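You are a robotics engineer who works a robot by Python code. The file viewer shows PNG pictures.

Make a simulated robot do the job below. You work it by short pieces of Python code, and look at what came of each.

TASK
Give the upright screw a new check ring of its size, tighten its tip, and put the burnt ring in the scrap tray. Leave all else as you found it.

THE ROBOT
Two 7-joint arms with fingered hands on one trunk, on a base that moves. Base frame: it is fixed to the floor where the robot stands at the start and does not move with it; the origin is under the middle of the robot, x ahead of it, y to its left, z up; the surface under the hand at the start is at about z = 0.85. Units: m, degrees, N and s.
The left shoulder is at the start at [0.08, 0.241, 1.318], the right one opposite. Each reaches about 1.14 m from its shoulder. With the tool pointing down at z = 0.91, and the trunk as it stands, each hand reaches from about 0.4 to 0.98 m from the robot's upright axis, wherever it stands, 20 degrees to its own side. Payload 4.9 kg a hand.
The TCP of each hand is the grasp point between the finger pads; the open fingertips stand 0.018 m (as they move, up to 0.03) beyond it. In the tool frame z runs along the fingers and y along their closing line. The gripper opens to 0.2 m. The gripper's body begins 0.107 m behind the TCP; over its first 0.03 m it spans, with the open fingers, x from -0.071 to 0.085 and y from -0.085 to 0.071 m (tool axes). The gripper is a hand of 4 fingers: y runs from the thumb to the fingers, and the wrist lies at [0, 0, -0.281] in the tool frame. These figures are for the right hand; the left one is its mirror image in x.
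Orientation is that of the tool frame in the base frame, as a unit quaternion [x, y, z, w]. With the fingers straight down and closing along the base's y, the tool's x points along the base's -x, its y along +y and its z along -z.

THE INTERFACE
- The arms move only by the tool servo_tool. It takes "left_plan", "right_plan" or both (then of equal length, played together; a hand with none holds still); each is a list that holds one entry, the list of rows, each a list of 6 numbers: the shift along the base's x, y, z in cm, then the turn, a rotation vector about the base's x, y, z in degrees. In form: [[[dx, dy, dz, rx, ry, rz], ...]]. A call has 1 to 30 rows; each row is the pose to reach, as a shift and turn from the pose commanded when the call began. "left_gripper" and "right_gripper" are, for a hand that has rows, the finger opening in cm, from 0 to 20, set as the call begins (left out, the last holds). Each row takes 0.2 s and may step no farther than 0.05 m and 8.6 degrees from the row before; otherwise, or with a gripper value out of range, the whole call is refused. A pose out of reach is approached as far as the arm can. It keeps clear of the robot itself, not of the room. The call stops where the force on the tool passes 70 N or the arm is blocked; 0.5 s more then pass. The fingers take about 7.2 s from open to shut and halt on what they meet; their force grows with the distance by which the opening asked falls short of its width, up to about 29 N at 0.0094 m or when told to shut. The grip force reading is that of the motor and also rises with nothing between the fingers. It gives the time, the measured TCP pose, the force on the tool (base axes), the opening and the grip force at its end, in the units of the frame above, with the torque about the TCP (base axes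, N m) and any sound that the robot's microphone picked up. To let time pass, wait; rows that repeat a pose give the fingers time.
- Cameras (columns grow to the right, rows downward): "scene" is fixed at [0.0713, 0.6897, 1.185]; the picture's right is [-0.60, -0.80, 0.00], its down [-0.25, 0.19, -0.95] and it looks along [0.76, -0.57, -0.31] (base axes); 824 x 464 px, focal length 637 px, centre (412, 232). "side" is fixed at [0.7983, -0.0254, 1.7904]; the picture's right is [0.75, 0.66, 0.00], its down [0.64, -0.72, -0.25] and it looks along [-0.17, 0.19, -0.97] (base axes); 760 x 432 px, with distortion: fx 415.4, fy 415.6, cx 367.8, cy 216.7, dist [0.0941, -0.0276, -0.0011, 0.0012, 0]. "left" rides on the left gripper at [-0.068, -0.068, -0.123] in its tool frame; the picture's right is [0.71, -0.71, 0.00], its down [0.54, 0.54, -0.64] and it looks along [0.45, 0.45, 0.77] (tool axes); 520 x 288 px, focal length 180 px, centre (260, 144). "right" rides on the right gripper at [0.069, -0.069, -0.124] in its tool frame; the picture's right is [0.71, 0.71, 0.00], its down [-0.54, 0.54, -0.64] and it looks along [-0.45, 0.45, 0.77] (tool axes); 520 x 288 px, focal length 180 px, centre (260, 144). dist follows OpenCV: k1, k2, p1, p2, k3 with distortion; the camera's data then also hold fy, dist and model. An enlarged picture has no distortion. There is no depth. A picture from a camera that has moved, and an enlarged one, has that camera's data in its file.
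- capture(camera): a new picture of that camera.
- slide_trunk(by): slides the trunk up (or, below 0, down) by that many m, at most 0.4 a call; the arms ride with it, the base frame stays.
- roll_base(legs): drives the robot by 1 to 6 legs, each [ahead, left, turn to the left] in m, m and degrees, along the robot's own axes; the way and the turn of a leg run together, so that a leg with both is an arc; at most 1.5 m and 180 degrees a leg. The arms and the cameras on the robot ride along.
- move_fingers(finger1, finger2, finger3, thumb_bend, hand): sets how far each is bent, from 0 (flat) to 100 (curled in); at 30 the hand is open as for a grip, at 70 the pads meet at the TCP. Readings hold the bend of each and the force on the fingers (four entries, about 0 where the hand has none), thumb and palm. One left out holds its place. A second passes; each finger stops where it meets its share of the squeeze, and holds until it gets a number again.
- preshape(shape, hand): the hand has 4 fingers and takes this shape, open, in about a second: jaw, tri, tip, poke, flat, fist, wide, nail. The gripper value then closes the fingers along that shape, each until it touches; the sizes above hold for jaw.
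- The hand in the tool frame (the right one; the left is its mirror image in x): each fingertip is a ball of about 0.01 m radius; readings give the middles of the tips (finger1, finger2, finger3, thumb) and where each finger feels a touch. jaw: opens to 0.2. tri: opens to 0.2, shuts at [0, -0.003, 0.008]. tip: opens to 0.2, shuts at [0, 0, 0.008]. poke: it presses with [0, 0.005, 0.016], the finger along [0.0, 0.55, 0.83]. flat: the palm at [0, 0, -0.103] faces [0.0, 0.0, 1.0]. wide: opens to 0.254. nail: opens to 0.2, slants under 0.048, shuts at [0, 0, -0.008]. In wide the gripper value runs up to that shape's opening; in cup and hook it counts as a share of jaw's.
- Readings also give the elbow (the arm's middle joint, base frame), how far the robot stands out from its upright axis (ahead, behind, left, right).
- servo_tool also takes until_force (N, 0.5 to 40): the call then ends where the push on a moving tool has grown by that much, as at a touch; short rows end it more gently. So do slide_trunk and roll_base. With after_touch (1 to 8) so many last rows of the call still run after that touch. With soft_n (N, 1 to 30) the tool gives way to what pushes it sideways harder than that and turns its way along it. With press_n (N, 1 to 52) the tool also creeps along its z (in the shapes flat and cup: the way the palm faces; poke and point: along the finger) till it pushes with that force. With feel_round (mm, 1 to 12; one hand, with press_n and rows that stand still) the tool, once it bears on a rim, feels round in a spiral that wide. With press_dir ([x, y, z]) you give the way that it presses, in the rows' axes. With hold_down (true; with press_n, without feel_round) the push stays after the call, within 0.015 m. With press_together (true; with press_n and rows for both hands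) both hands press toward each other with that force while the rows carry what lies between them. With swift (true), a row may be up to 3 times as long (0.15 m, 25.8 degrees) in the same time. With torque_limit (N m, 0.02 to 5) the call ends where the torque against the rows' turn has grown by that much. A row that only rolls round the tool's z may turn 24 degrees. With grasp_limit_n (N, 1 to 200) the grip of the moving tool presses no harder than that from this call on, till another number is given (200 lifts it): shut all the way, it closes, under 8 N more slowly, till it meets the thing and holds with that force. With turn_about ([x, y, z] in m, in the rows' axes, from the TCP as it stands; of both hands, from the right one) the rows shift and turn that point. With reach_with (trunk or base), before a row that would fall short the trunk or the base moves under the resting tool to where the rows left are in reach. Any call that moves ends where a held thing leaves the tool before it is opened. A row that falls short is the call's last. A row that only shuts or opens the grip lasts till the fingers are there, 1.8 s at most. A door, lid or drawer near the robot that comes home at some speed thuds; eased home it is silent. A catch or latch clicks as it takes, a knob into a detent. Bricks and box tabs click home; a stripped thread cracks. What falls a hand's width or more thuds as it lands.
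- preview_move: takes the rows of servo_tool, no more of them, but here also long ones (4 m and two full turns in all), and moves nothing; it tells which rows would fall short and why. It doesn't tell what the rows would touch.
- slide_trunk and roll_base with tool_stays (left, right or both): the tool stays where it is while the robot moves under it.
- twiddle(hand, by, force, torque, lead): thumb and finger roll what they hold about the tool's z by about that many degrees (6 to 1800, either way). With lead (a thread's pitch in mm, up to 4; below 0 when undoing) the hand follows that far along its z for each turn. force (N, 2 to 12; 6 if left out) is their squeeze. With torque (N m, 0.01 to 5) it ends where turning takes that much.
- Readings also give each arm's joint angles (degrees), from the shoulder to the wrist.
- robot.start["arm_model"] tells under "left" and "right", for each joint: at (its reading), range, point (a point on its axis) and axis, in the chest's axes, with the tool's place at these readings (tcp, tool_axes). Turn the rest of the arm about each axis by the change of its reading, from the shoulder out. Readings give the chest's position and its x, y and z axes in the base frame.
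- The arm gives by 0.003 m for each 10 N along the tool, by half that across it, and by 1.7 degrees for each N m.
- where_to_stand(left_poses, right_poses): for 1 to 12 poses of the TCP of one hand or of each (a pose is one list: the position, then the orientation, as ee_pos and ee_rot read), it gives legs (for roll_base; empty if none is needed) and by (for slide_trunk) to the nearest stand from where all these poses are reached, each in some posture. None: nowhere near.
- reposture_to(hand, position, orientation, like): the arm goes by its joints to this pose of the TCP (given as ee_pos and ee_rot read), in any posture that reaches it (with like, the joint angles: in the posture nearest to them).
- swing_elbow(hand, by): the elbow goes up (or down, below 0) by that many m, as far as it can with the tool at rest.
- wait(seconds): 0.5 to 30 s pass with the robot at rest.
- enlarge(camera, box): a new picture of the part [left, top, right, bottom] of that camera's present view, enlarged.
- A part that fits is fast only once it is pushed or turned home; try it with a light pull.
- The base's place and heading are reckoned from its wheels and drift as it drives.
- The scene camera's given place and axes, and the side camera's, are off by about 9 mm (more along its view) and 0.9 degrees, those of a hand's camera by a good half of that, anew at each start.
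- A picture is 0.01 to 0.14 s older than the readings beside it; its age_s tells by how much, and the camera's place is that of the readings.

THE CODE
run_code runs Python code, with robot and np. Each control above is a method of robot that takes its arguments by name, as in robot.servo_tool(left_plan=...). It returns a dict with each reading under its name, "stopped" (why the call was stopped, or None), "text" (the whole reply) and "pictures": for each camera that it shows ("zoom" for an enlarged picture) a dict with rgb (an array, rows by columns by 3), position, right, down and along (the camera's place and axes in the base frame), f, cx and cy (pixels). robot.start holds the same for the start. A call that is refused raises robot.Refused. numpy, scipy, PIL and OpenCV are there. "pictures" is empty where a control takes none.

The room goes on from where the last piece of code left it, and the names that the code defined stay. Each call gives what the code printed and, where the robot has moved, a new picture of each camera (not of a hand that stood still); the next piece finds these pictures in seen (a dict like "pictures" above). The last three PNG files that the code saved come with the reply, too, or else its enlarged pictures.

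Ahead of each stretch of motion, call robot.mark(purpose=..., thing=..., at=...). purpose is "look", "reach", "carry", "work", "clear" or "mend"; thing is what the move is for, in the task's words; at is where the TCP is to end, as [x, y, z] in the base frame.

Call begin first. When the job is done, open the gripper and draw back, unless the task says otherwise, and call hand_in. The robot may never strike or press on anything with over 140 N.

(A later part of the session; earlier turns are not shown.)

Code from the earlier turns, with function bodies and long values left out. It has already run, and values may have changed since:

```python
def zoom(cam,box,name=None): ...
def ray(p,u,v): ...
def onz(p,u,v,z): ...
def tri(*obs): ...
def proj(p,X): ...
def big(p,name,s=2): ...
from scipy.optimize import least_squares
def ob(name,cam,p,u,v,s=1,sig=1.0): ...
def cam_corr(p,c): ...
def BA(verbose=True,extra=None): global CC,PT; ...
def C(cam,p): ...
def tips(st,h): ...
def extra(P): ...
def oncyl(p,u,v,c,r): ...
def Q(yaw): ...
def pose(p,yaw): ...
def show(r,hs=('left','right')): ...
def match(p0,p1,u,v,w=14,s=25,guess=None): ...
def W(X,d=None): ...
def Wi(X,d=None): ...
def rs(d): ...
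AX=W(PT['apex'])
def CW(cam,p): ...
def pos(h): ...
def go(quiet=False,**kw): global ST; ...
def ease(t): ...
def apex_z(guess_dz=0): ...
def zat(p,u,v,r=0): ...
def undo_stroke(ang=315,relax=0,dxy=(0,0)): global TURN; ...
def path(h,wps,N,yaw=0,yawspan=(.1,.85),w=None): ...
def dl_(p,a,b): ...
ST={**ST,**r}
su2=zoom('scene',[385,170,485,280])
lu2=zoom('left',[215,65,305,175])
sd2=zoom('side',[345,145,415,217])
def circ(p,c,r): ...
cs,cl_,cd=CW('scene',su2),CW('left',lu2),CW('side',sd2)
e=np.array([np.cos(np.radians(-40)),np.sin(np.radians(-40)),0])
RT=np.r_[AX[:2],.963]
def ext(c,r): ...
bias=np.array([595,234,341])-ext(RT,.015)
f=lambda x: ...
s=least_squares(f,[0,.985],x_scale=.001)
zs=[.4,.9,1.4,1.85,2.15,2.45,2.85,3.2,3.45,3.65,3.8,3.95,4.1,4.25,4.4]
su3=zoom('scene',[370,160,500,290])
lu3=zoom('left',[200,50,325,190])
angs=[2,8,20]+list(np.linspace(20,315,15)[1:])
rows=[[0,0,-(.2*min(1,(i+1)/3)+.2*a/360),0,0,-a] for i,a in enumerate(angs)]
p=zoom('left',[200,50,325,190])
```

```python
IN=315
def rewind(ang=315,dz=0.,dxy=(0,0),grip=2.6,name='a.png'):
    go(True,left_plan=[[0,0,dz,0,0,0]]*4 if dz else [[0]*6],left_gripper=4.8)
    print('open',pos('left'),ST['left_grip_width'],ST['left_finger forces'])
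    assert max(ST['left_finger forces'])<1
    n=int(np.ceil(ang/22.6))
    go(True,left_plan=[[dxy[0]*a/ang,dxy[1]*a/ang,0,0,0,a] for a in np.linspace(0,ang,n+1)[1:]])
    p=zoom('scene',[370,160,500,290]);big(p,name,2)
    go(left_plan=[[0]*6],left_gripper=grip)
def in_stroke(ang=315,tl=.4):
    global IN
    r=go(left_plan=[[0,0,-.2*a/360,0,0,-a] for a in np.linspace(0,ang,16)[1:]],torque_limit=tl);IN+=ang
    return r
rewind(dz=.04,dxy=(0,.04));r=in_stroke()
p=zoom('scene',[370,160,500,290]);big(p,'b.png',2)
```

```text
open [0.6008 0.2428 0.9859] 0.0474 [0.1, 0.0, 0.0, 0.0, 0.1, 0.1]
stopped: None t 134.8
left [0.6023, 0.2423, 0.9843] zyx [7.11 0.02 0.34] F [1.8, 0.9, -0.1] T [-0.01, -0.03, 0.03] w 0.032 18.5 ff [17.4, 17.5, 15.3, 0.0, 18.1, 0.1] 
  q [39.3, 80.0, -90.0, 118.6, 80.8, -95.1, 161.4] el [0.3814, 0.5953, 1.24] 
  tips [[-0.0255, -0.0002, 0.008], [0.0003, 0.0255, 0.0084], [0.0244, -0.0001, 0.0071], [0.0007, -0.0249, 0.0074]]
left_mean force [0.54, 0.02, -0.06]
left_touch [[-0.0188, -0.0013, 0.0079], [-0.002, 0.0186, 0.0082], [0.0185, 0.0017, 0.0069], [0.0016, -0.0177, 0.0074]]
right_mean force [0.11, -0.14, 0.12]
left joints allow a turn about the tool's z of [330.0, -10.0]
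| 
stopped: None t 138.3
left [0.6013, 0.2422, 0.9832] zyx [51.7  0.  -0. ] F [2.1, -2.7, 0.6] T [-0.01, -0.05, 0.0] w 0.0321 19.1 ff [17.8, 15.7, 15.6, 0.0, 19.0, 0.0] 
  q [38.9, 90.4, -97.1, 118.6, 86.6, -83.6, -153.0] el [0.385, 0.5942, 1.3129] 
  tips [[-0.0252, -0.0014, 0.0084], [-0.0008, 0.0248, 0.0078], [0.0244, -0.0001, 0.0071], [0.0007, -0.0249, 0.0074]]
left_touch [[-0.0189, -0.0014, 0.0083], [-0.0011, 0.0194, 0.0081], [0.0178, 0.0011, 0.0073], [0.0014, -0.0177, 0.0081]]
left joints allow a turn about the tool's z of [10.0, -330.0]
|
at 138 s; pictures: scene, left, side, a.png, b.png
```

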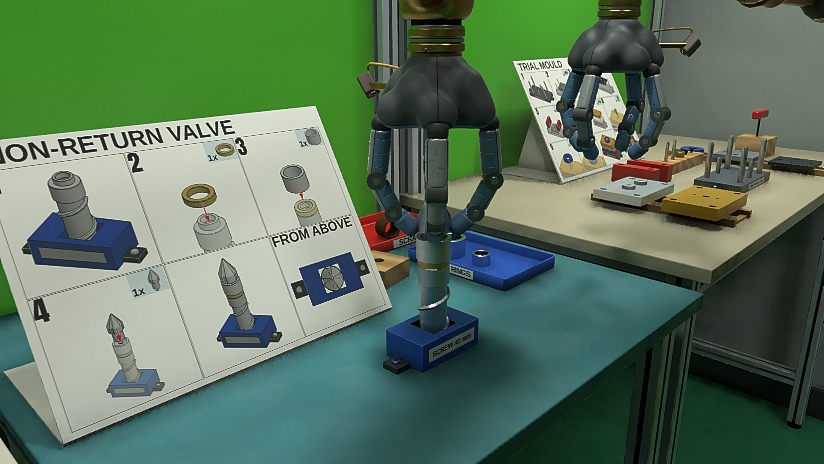

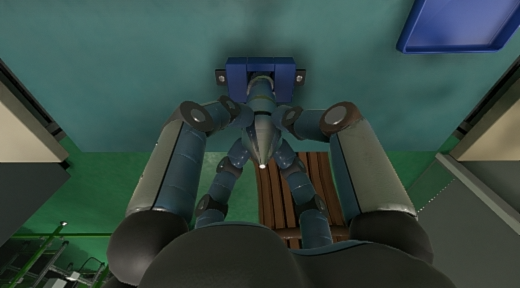

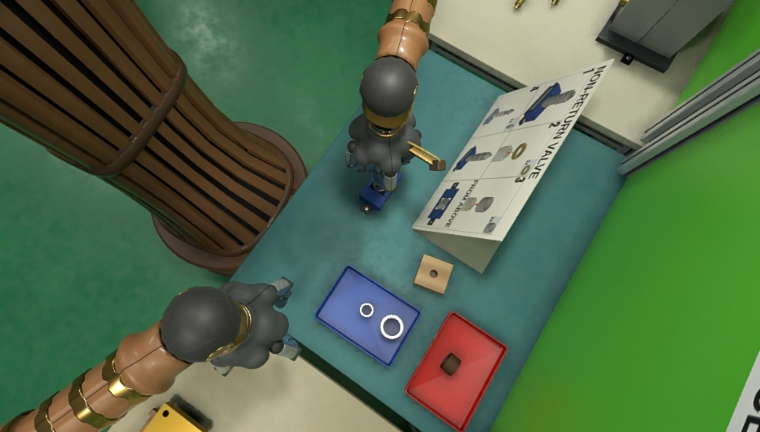

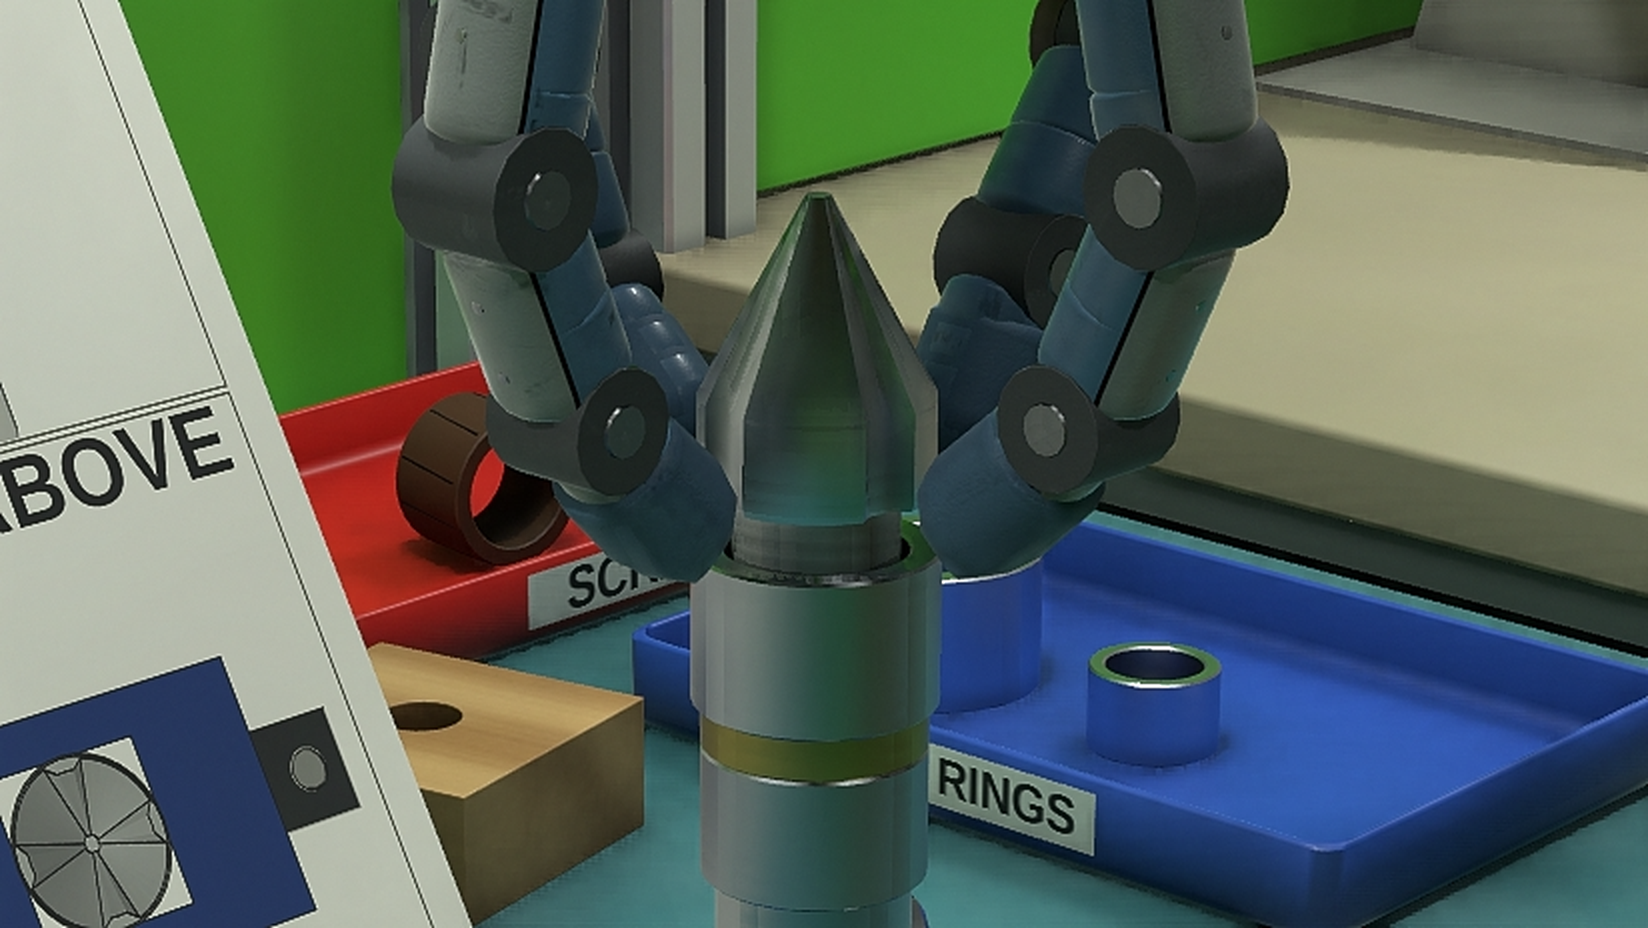

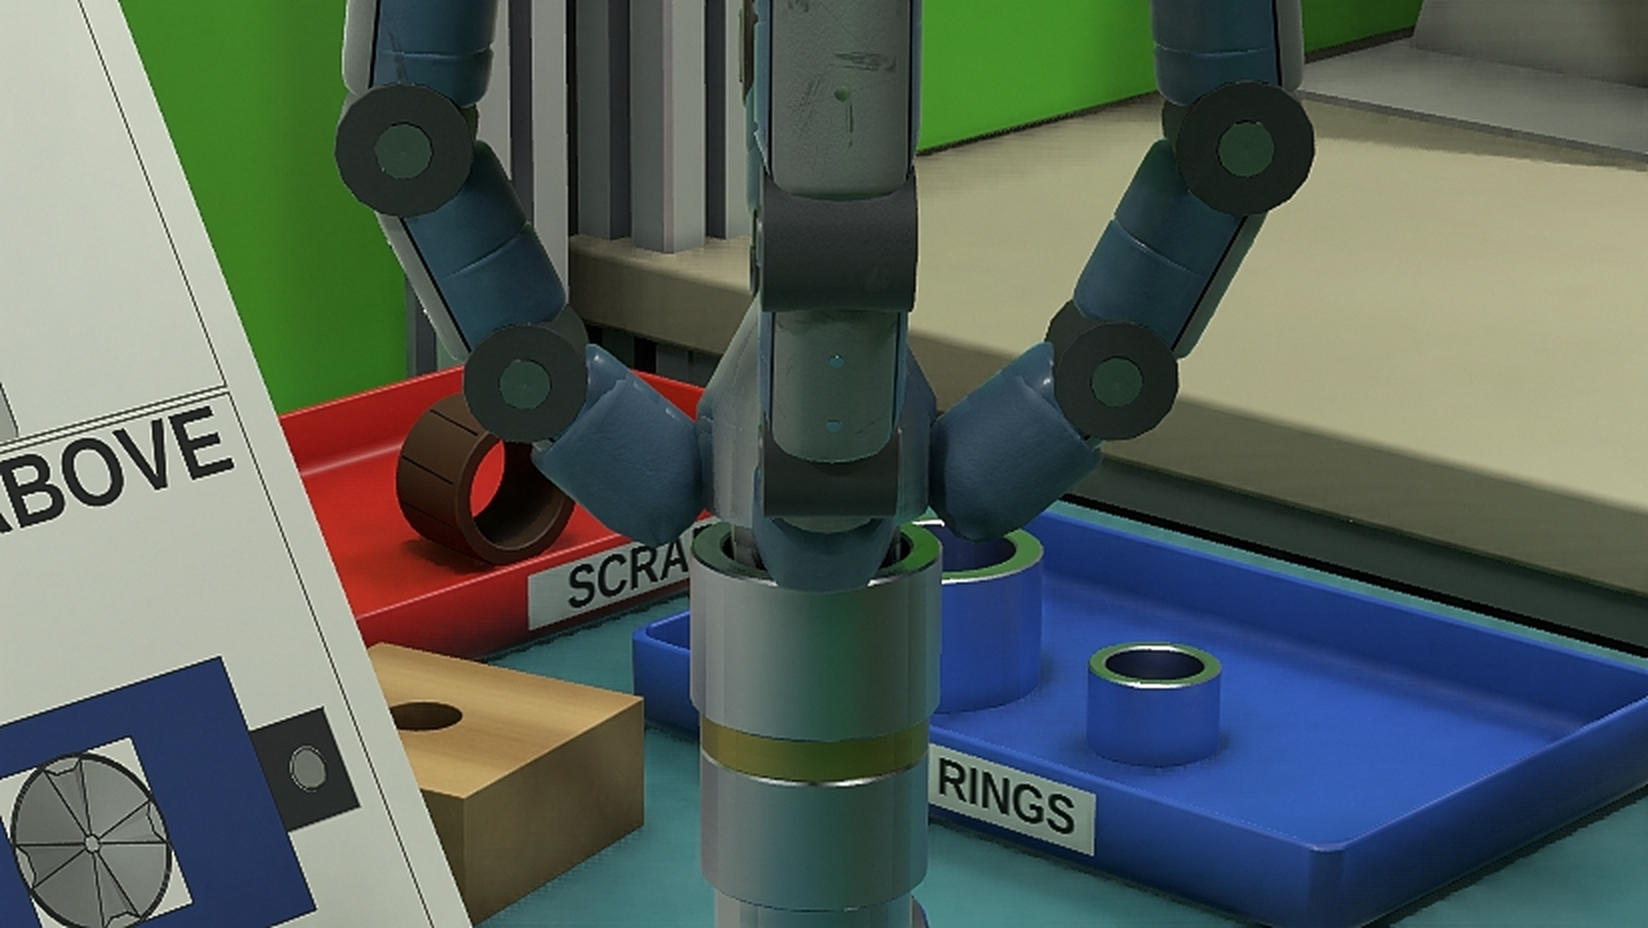

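```python
rewind(dz=.22);r=in_stroke()
if r['stopped'] is None:
    rewind(dz=0,name='c.png');r=in_stroke()
p=zoom('scene',[370,160,500,290]);big(p,'b.png',2);print(IN)
```

```text
open [0.6014 0.2429 0.9854] 0.0493 [0.1, 0.0, 0.0, 0.1, 0.1, 0.0]
stopped: None t 145.5
left [0.6017, 0.2441, 0.9859] zyx [ 6.77 -0.09  0.46] F [1.9, 0.1, -0.1] T [-0.01, -0.03, -0.02] w 0.0378 20.8 ff [16.9, 16.5, 15.9, 0.0, 16.0, 0.0] 
  q [39.4, 80.5, -90.3, 118.9, 81.0, -94.7, 161.3] el [0.3801, 0.5965, 1.2442] 
  tips [[-0.0259, 0.0005, 0.0072], [-0.0003, 0.0252, 0.0066], [0.0234, -0.0001, 0.0055], [0.0003, -0.0261, 0.0076]]
left_mean force [0.85, 0.2, -0.06]
left_touch [[-0.0194, 0.0009, 0.007], [0.0012, 0.0194, 0.007], [0.0177, -0.0019, 0.0065], [-0.0009, -0.0188, 0.0082]]
right_mean force [0.06, 0.09, -0.14]
left joints allow a turn about the tool's z of [330.0, -10.0]
| 
stopped: None t 149.2
left [0.6012, 0.2422, 0.9843] zyx [51.69  0.25  0.26] F [2.3, -2.7, 0.1] T [-0.04, -0.06, 0.03] w 0.0381 29.3 ff [25.4, 24.1, 23.6, 0.0, 25.5, 0.1] 
  q [38.6, 90.7, -97.5, 118.4, 87.0, -83.4, -152.8] el [0.3879, 0.5968, 1.3174] 
  tips [[-0.0262, 0.0001, 0.0066], [0.0006, 0.0248, 0.0064], [0.0234, -0.0001, 0.0055], [0.0003, -0.0251, 0.006]]
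left_touch [[-0.0195, 0.0005, 0.0061], [0.0007, 0.0188, 0.0064], [0.0182, -0.001, 0.0066], [-0.0004, -0.0183, 0.006]]
left joints allow a turn about the tool's z of [10.0, -330.0]
| 
open [0.6024 0.2435 0.9839] 0.048 [0.1, 0.0, 0.0, 0.1, 0.0, 0.0]
stopped: None t 156.4
left [0.6021, 0.2438, 0.9821] zyx [7.11 0.03 0.46] F [-0.4, -1.8, -4.6] T [-0.08, -0.02, 0.02] w 0.0364 29.1 ff [23.2, 23.2, 23.6, 0.0, 25.0, 0.0] 
  q [39.3, 79.6, -90.1, 118.6, 80.3, -95.2, 161.4] el [0.378, 0.5908, 1.2401] 
  tips [[-0.0245, 0.0006, 0.0065], [-0.001, 0.0255, 0.007], [0.025, 0.0004, 0.0062], [0.0007, -0.0253, 0.0074]]
left_mean force [-0.17, -0.07, -0.29]
left_touch [[-0.0187, -0.0011, 0.0059], [-0.0012, 0.0186, 0.0068], [0.0177, -0.0004, 0.0056], [0.0015, -0.018, 0.0074]]
right_mean force [-0.08, 0.07, -0.03]
left joints allow a turn about the tool's z of [330.0, -10.0]
| 
stopped: None t 159.9
left [0.6022, 0.2434, 0.9816] zyx [51.59  0.46  0.42] F [1.1, -2.6, -2.3] T [0.01, -0.04, 0.05] w 0.0364 28.7 ff [23.6, 23.7, 24.7, 0.0, 25.1, 0.0] 
  q [38.5, 90.7, -97.7, 118.2, 86.9, -83.2, -153.2] el [0.3921, 0.5963, 1.3169] 
  tips [[-0.0246, -0.0001, 0.0064], [0.0006, 0.0252, 0.0069], [0.025, 0.0004, 0.0062], [0.0007, -0.0253, 0.0074]]
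left_touch [[-0.0196, -0.0012, 0.0054], [-0.001, 0.0189, 0.0072], [0.0171, -0.0002, 0.0053], [0.0011, -0.018, 0.0072]]
left joints allow a turn about the tool's z of [10.0, -330.0]
| 
1260
at 160 s; pictures: scene, left, side, a.png, c.png, b.png
```

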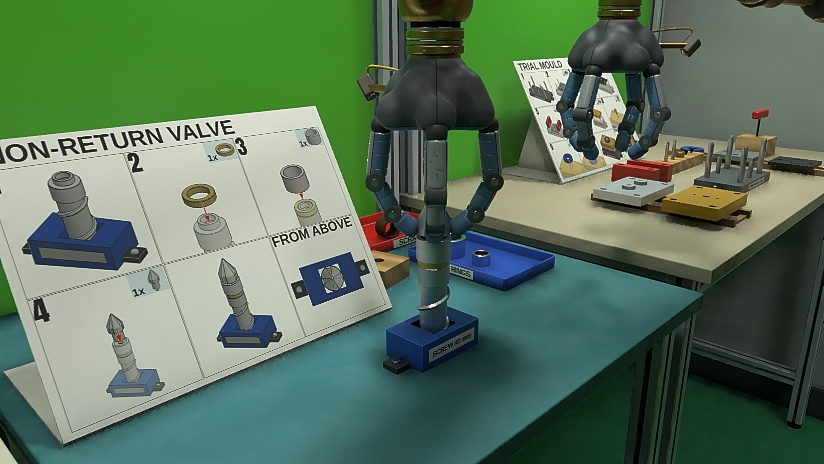

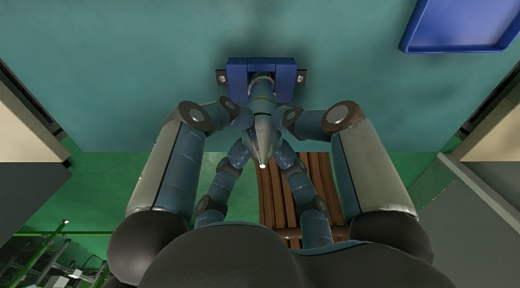

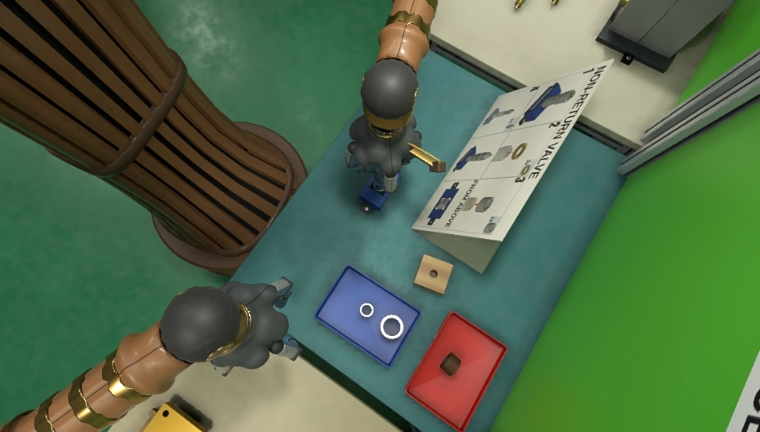

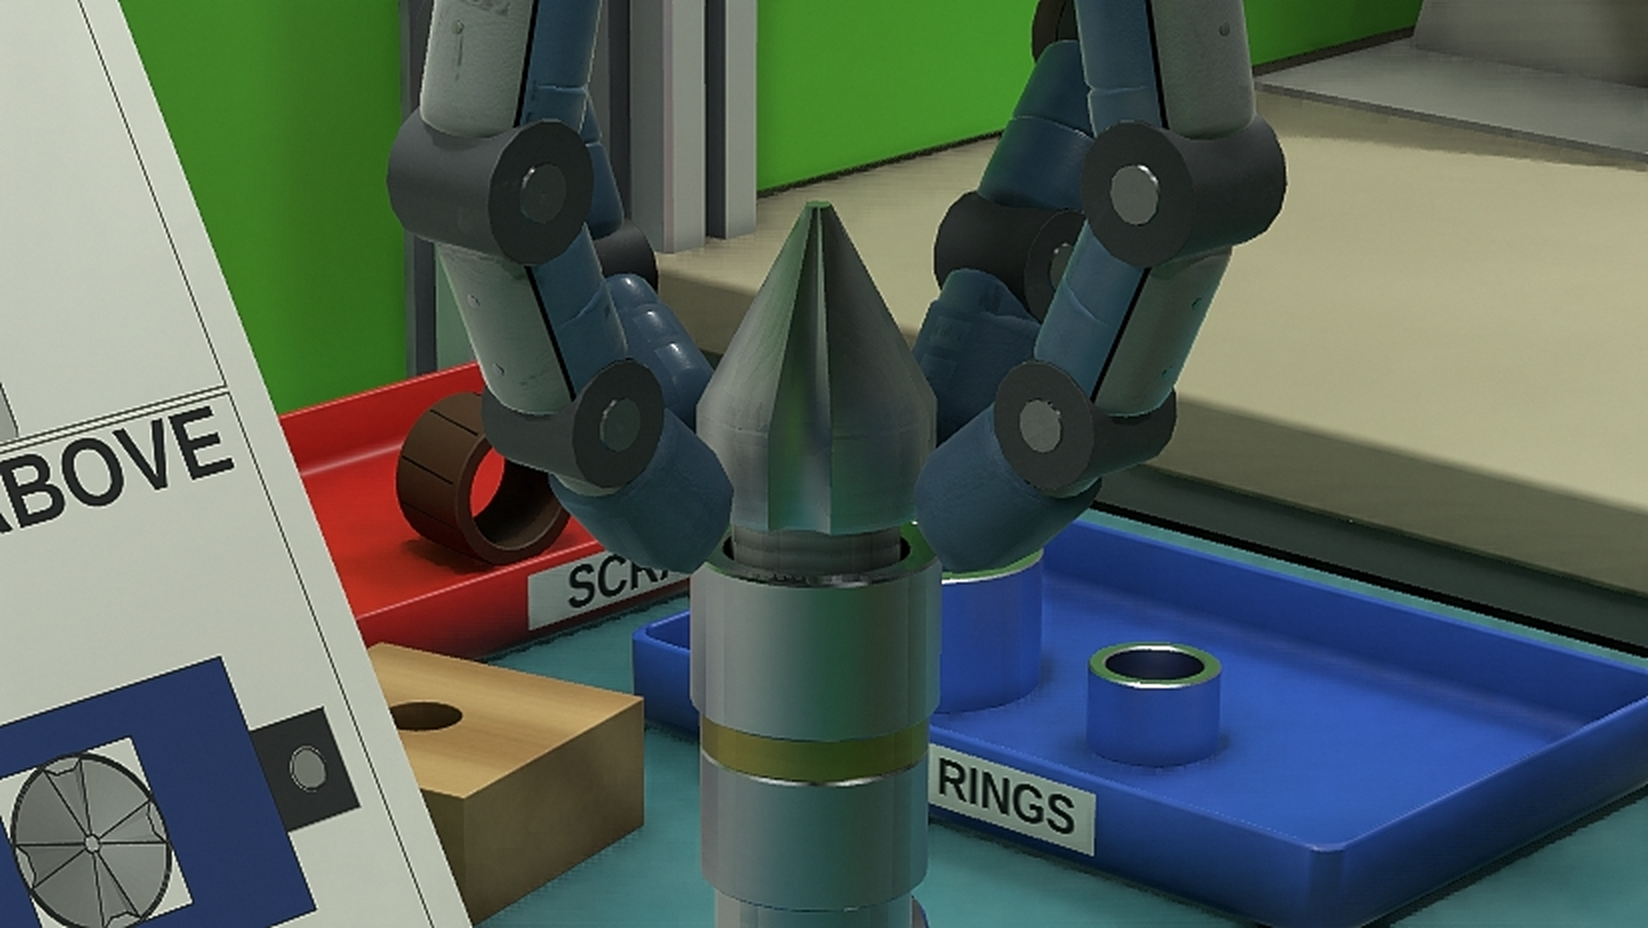

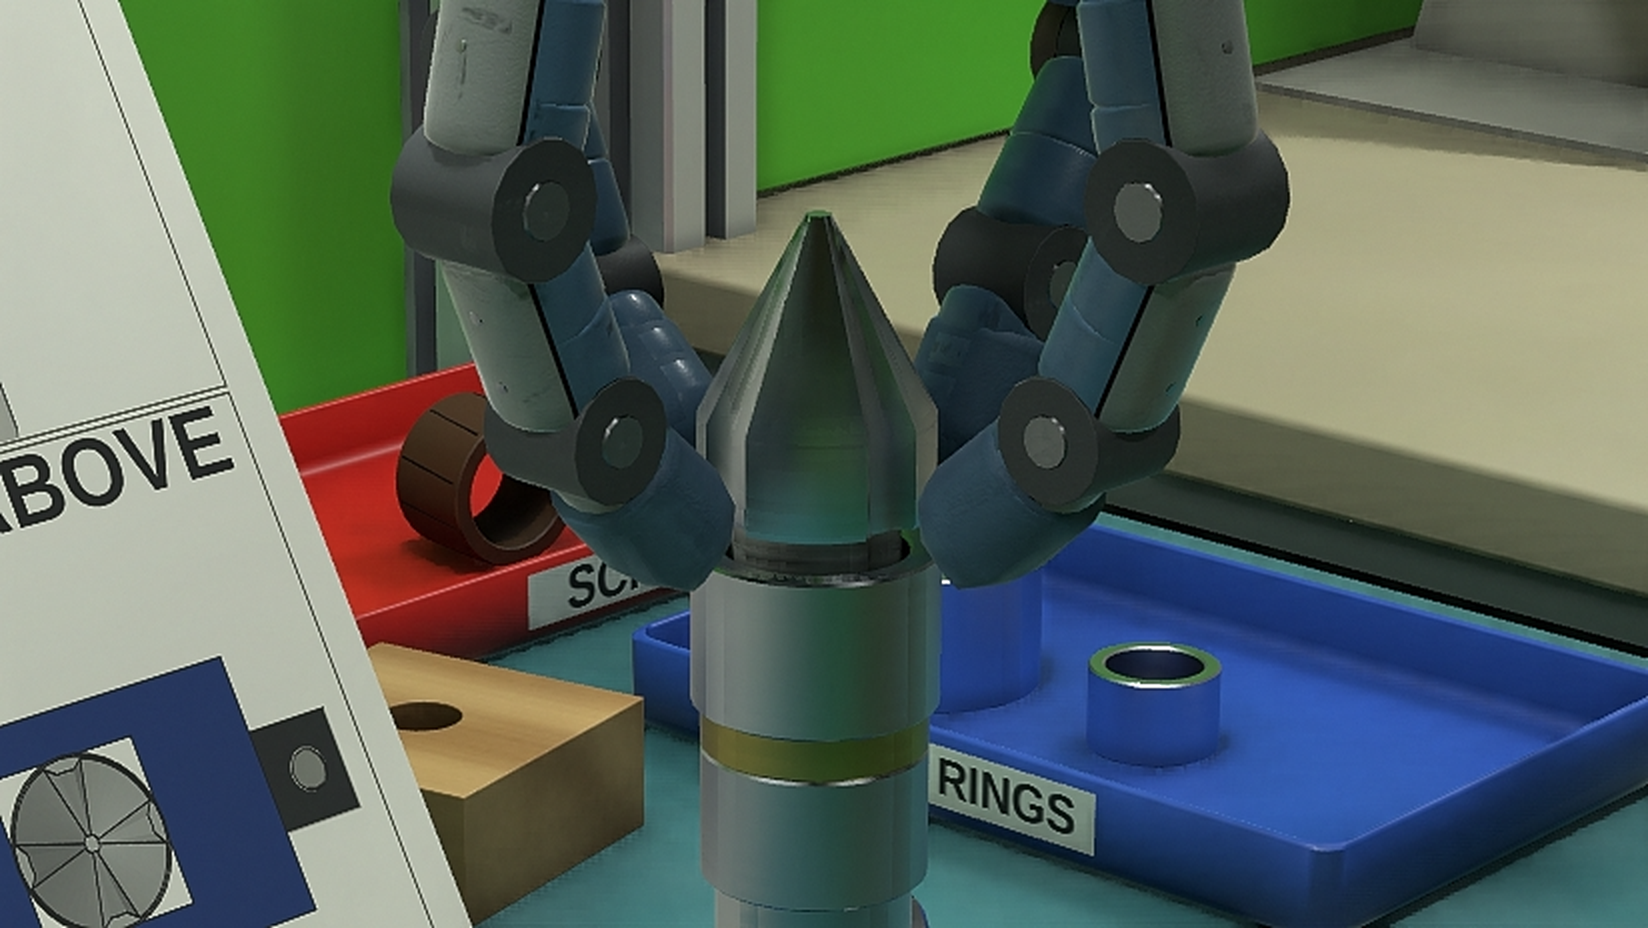

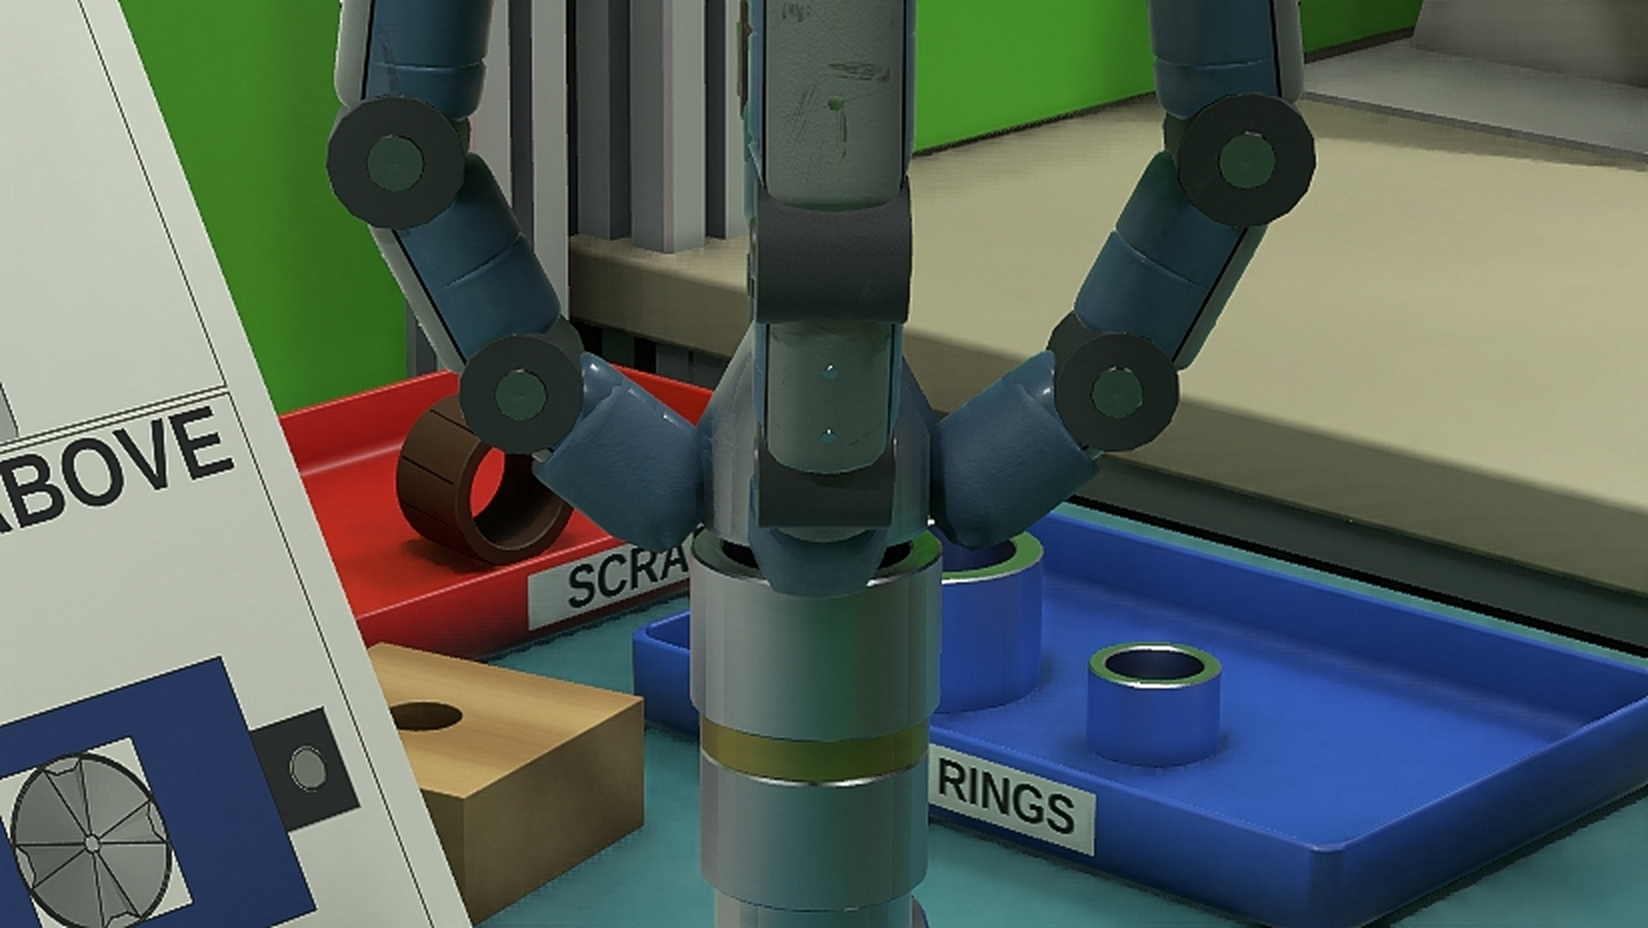

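```python
rewind(ang=230,dz=.06)
lt0=zoom('left',[200,50,325,190]);big(lt0,'c.png',3)
angs=[15,36,58,80,100,116,128,137,144]+list(range(149,232,4))
r=go(left_plan=[[0,0,-.2*min(a,180)/360,0,0,-a] for a in angs],torque_limit=.3)
print(r['text'][:300])
lt1=zoom('left',[200,50,325,190]);big(lt1,'a.png',3)
p=zoom('scene',[370,160,500,290]);big(p,'b.png',2)
```

```text
open [0.6018 0.2431 0.9821] 0.0479 [0.0, 0.0, 0.0, 0.0, 0.0, 0.0]
stopped: None t 166.4
left [0.6007, 0.2434, 0.983] zyx [-78.14   0.07  -0.09] F [0.1, 2.1, -3.5] T [0.04, -0.07, -0.01] w 0.0375 29.0 ff [23.0, 25.2, 24.5, 0.0, 22.7, 0.1] 
  q [39.6, 83.6, -92.9, 118.6, 82.8, -90.4, 76.4] el [0.3804, 0.6019, 1.2687] 
  tips [[-0.025, -0.0006, 0.0063], [0.0004, 0.0257, 0.0064], [0.0248, -0.0018, 0.0062], [0.0002, -0.0242, 0.0058]]
left_mean force [0.58, 0.17, -0.06]
left_touch [[-0.0189, 0.0015, 0.0056], [0.0, 0.0199, 0.0066], [0.0191, 0.0002, 0.0071], [-0.0014, -0.0172, 0.0056]]
right_mean force [-0.06, -0.07, 0.07]
left joints allow a turn about the tool's z of [240.0, -100.0]
| 
stopped: stopped in row 18 (left hand): the torque grew by the amount asked; the commanded pose is now the measured one t 171.1
left [0.6031, 0.2436, 0.9808] zyx [104.95  -0.16   0.02] F [2.0, 2.1, -0.8] T [-0.02, -0.03, 0.22] w 0.0373 28.7 ff [24.6, 25.6, 25.0, 0.0, 23.3, 0.0] 
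  q [38.8, 89.3, -96.9, 118.3, 85.7, -84.2, -100.0] el [0.3869, 0.5982, 1.3095] 
  tips [[-0.0255, 0.0003, 0.0057], [0.0004, 0.0257, 0.0064], [0.0248, -0.0018, 0.0062], [0.0002, -0.0242, 0.0058]]
left_touch [[-0.0196, 0.0013, 0.0061], [0.0011, 0.0201, 0.0068], [0.0189, -0.0013, 0.0074], [-0.0015, -0.0179, 0.0061]]
left joints allow a turn about the tool's z of [70.0, -280.0]
stopped in row 18 (left hand) the torque grew by the amount asked; the commanded pose is now the measured one
| 
time_s: 171.1
left_ee_pos: [0.6031, 0.2436, 0.9808]
left_ee_rot: [0.793, -0.609, 0.001, -0.001]
left_force: [2.0, 2.1, -0.8]
left_torque: [-0.02, -0.03, 0.22]
left_grip_width: 0.0373
left_grip_force: 28.7
left_shape: jaw
left_bend: [65.0, 64.0, 64.0, 63.0]
left_finger forces: [24.6, 25.6, 25.0, 0.0,
at 171 s; pictures: scene, left, side, c.png, a.png, b.png
```

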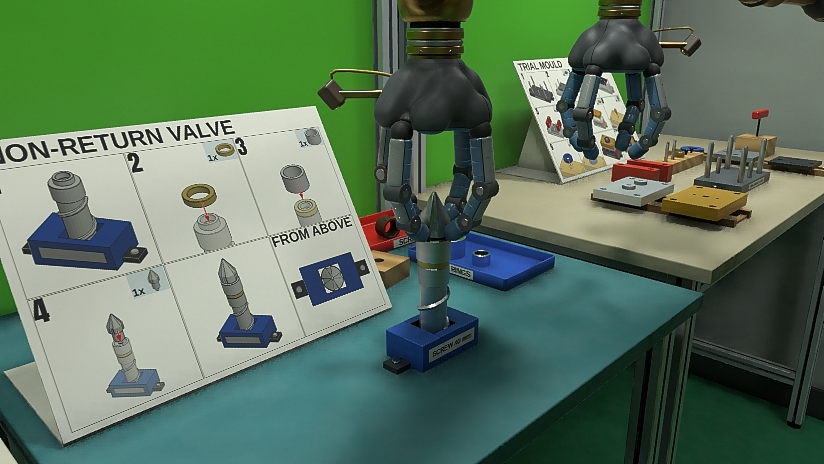

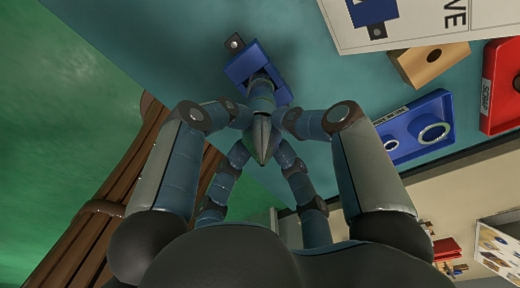

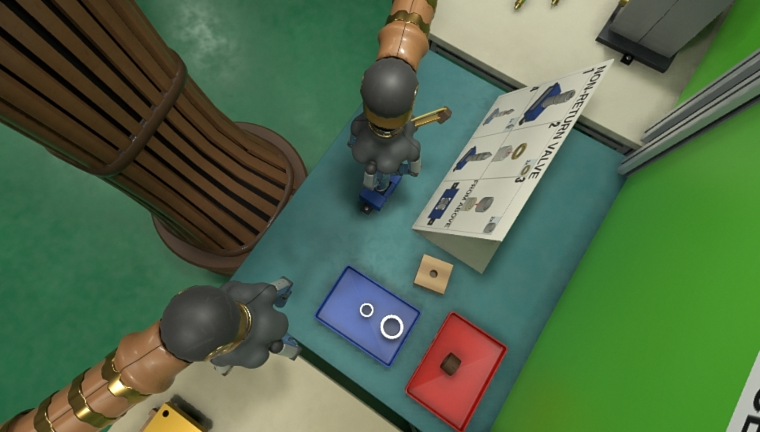

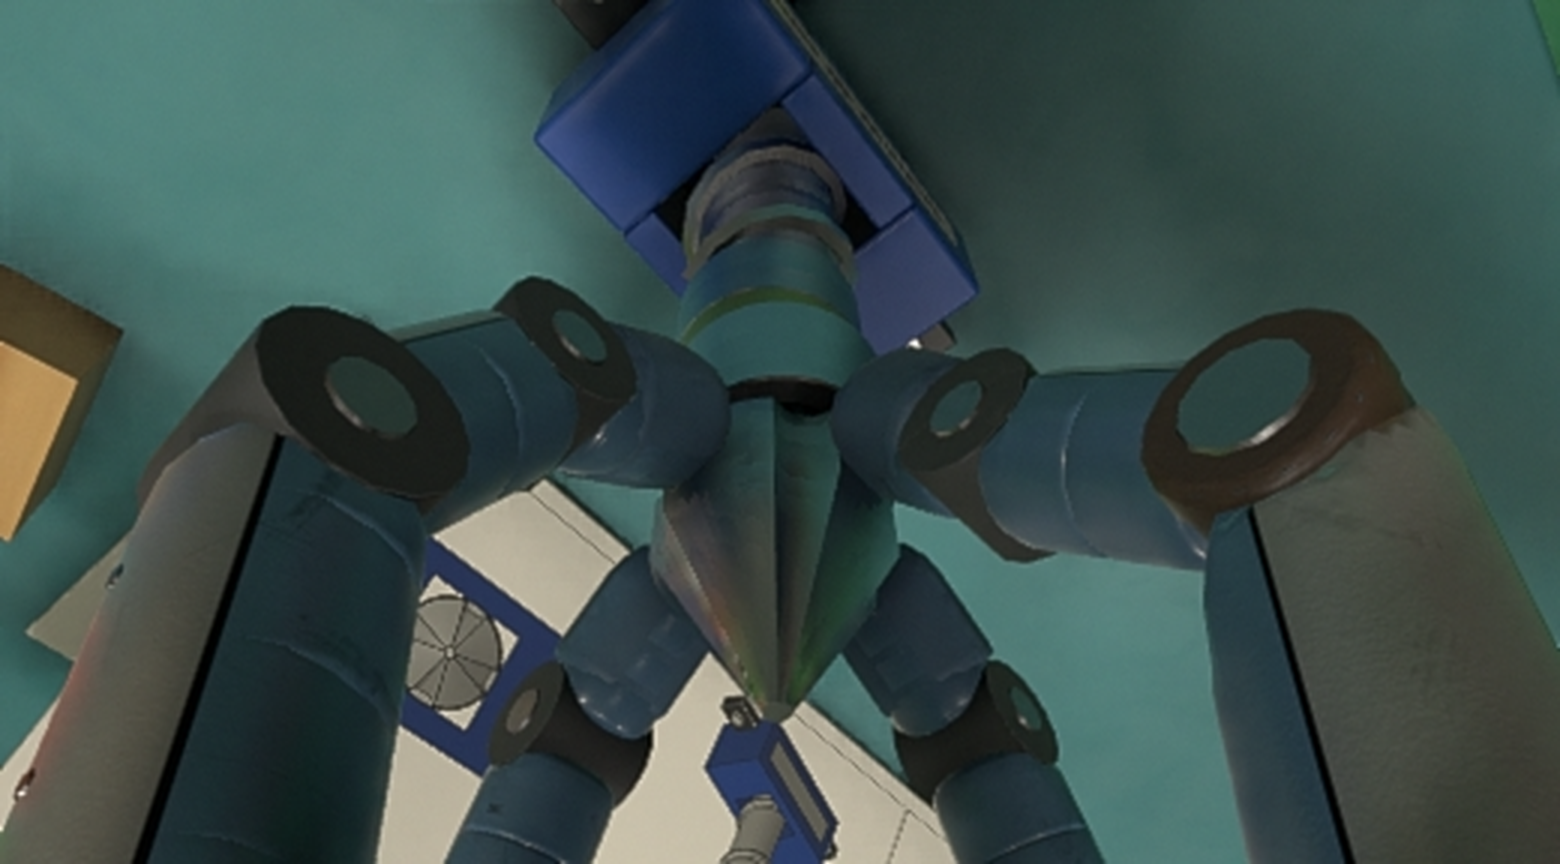

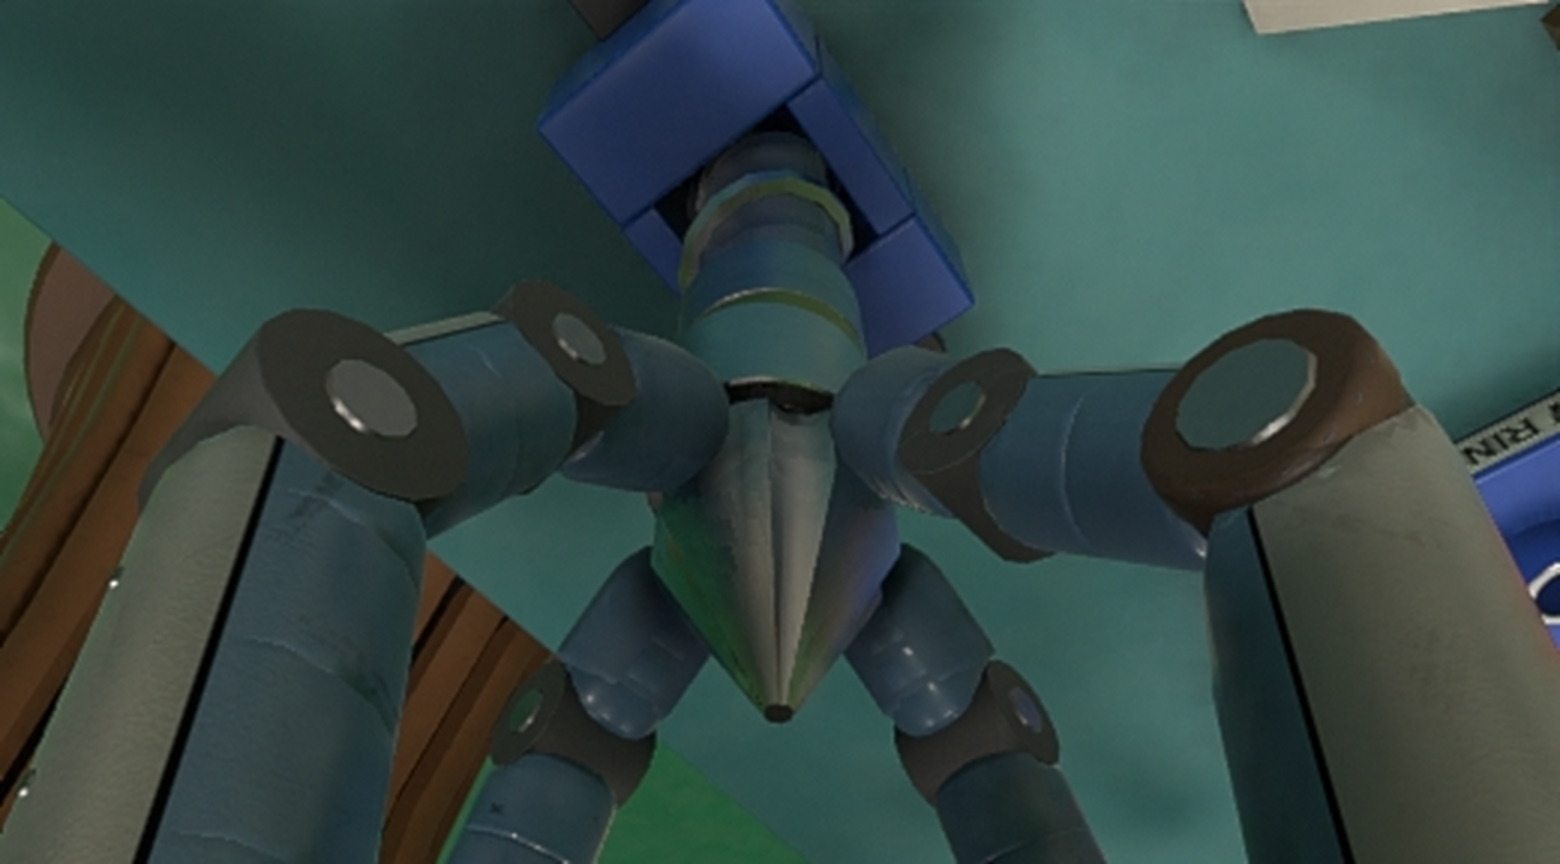

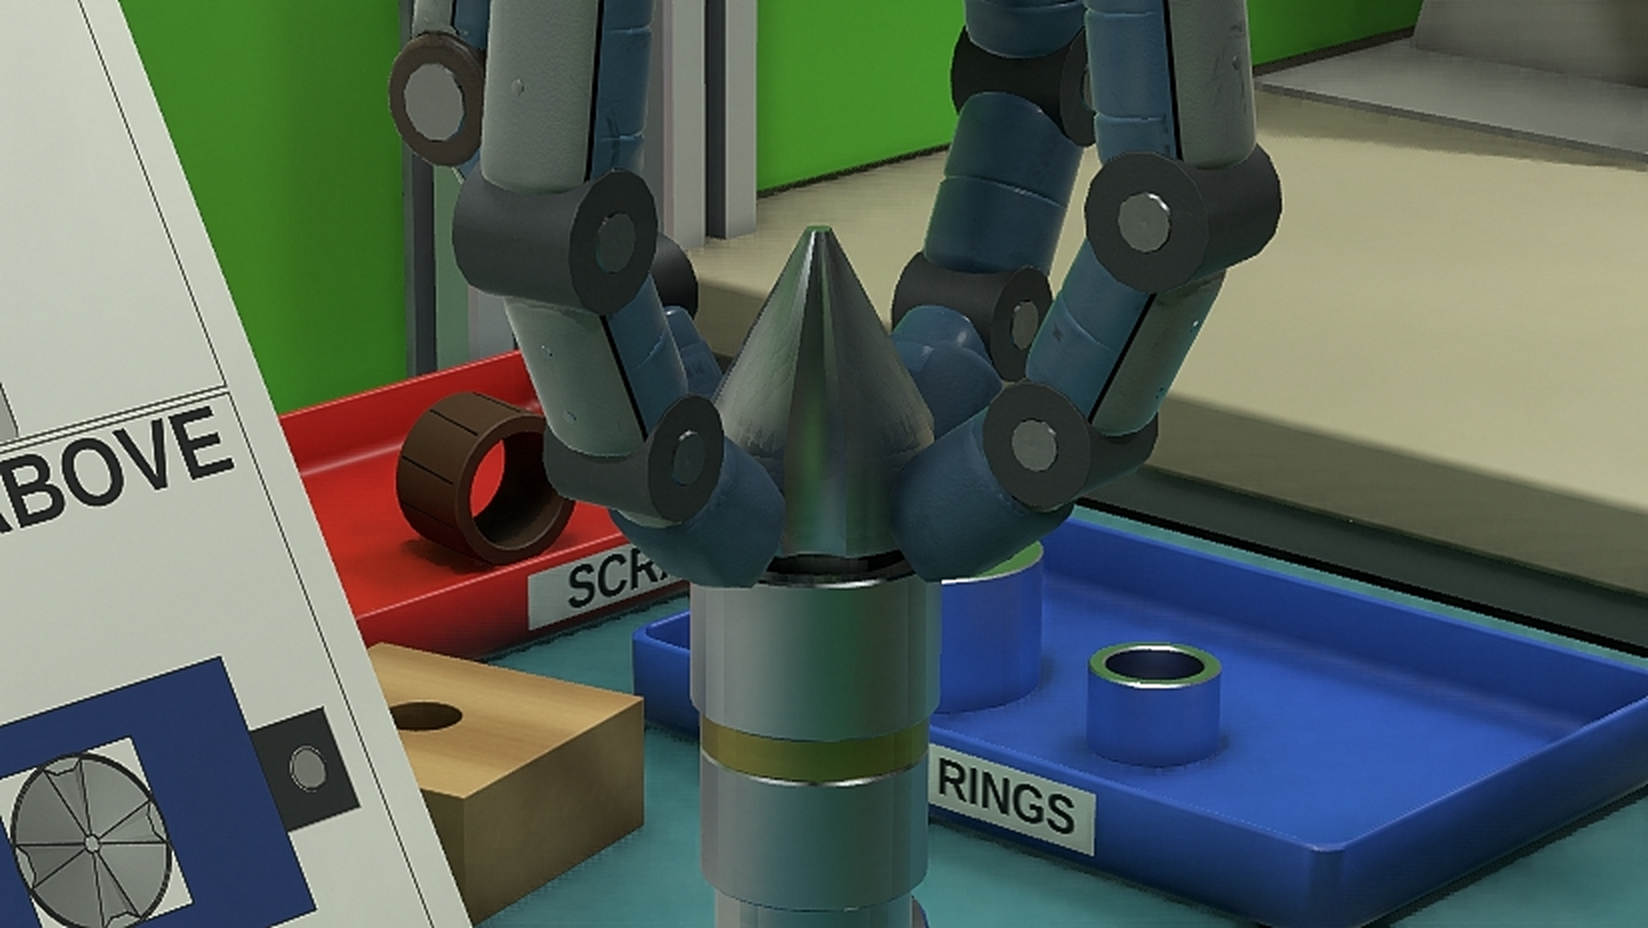

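```python
r=go(left_plan=[[0,0,0,0,0,-1.5*i] for i in range(1,11)],torque_limit=.42)
lt2=zoom('left',[200,50,325,190]);big(lt2,'a.png',3)
p=zoom('scene',[370,160,500,290]);big(p,'b.png',2)
```

```text
stopped: stopped in row 10 (left hand): the torque grew by the amount asked; the commanded pose is now the measured one t 174.4
left [0.6028, 0.2433, 0.9806] zyx [92.43 -0.08  0.08] F [0.5, 1.7, 0.0] T [0.04, -0.02, 0.56] w 0.0373 28.5 ff [26.4, 23.3, 22.0, 0.1, 23.8, 0.1] 
  q [38.9, 89.1, -96.8, 118.3, 85.7, -84.4, -112.5] el [0.3877, 0.595, 1.3065] 
  tips [[-0.0244, 0.002, 0.0055], [0.0012, 0.0247, 0.0064], [0.0245, 0.0019, 0.0063], [0.0002, -0.0242, 0.0058]]
left_touch [[-0.0193, 0.0012, 0.0061], [0.0019, 0.0192, 0.0061], [0.0183, 0.0008, 0.0067], [-0.0006, -0.018, 0.0058]]
left joints allow a turn about the tool's z of [50.0, -290.0]
stopped in row 10 (left hand) the torque grew by the amount asked; the commanded pose is now the measured one
|
at 174 s; pictures: scene, left, side, a.png, b.png
```

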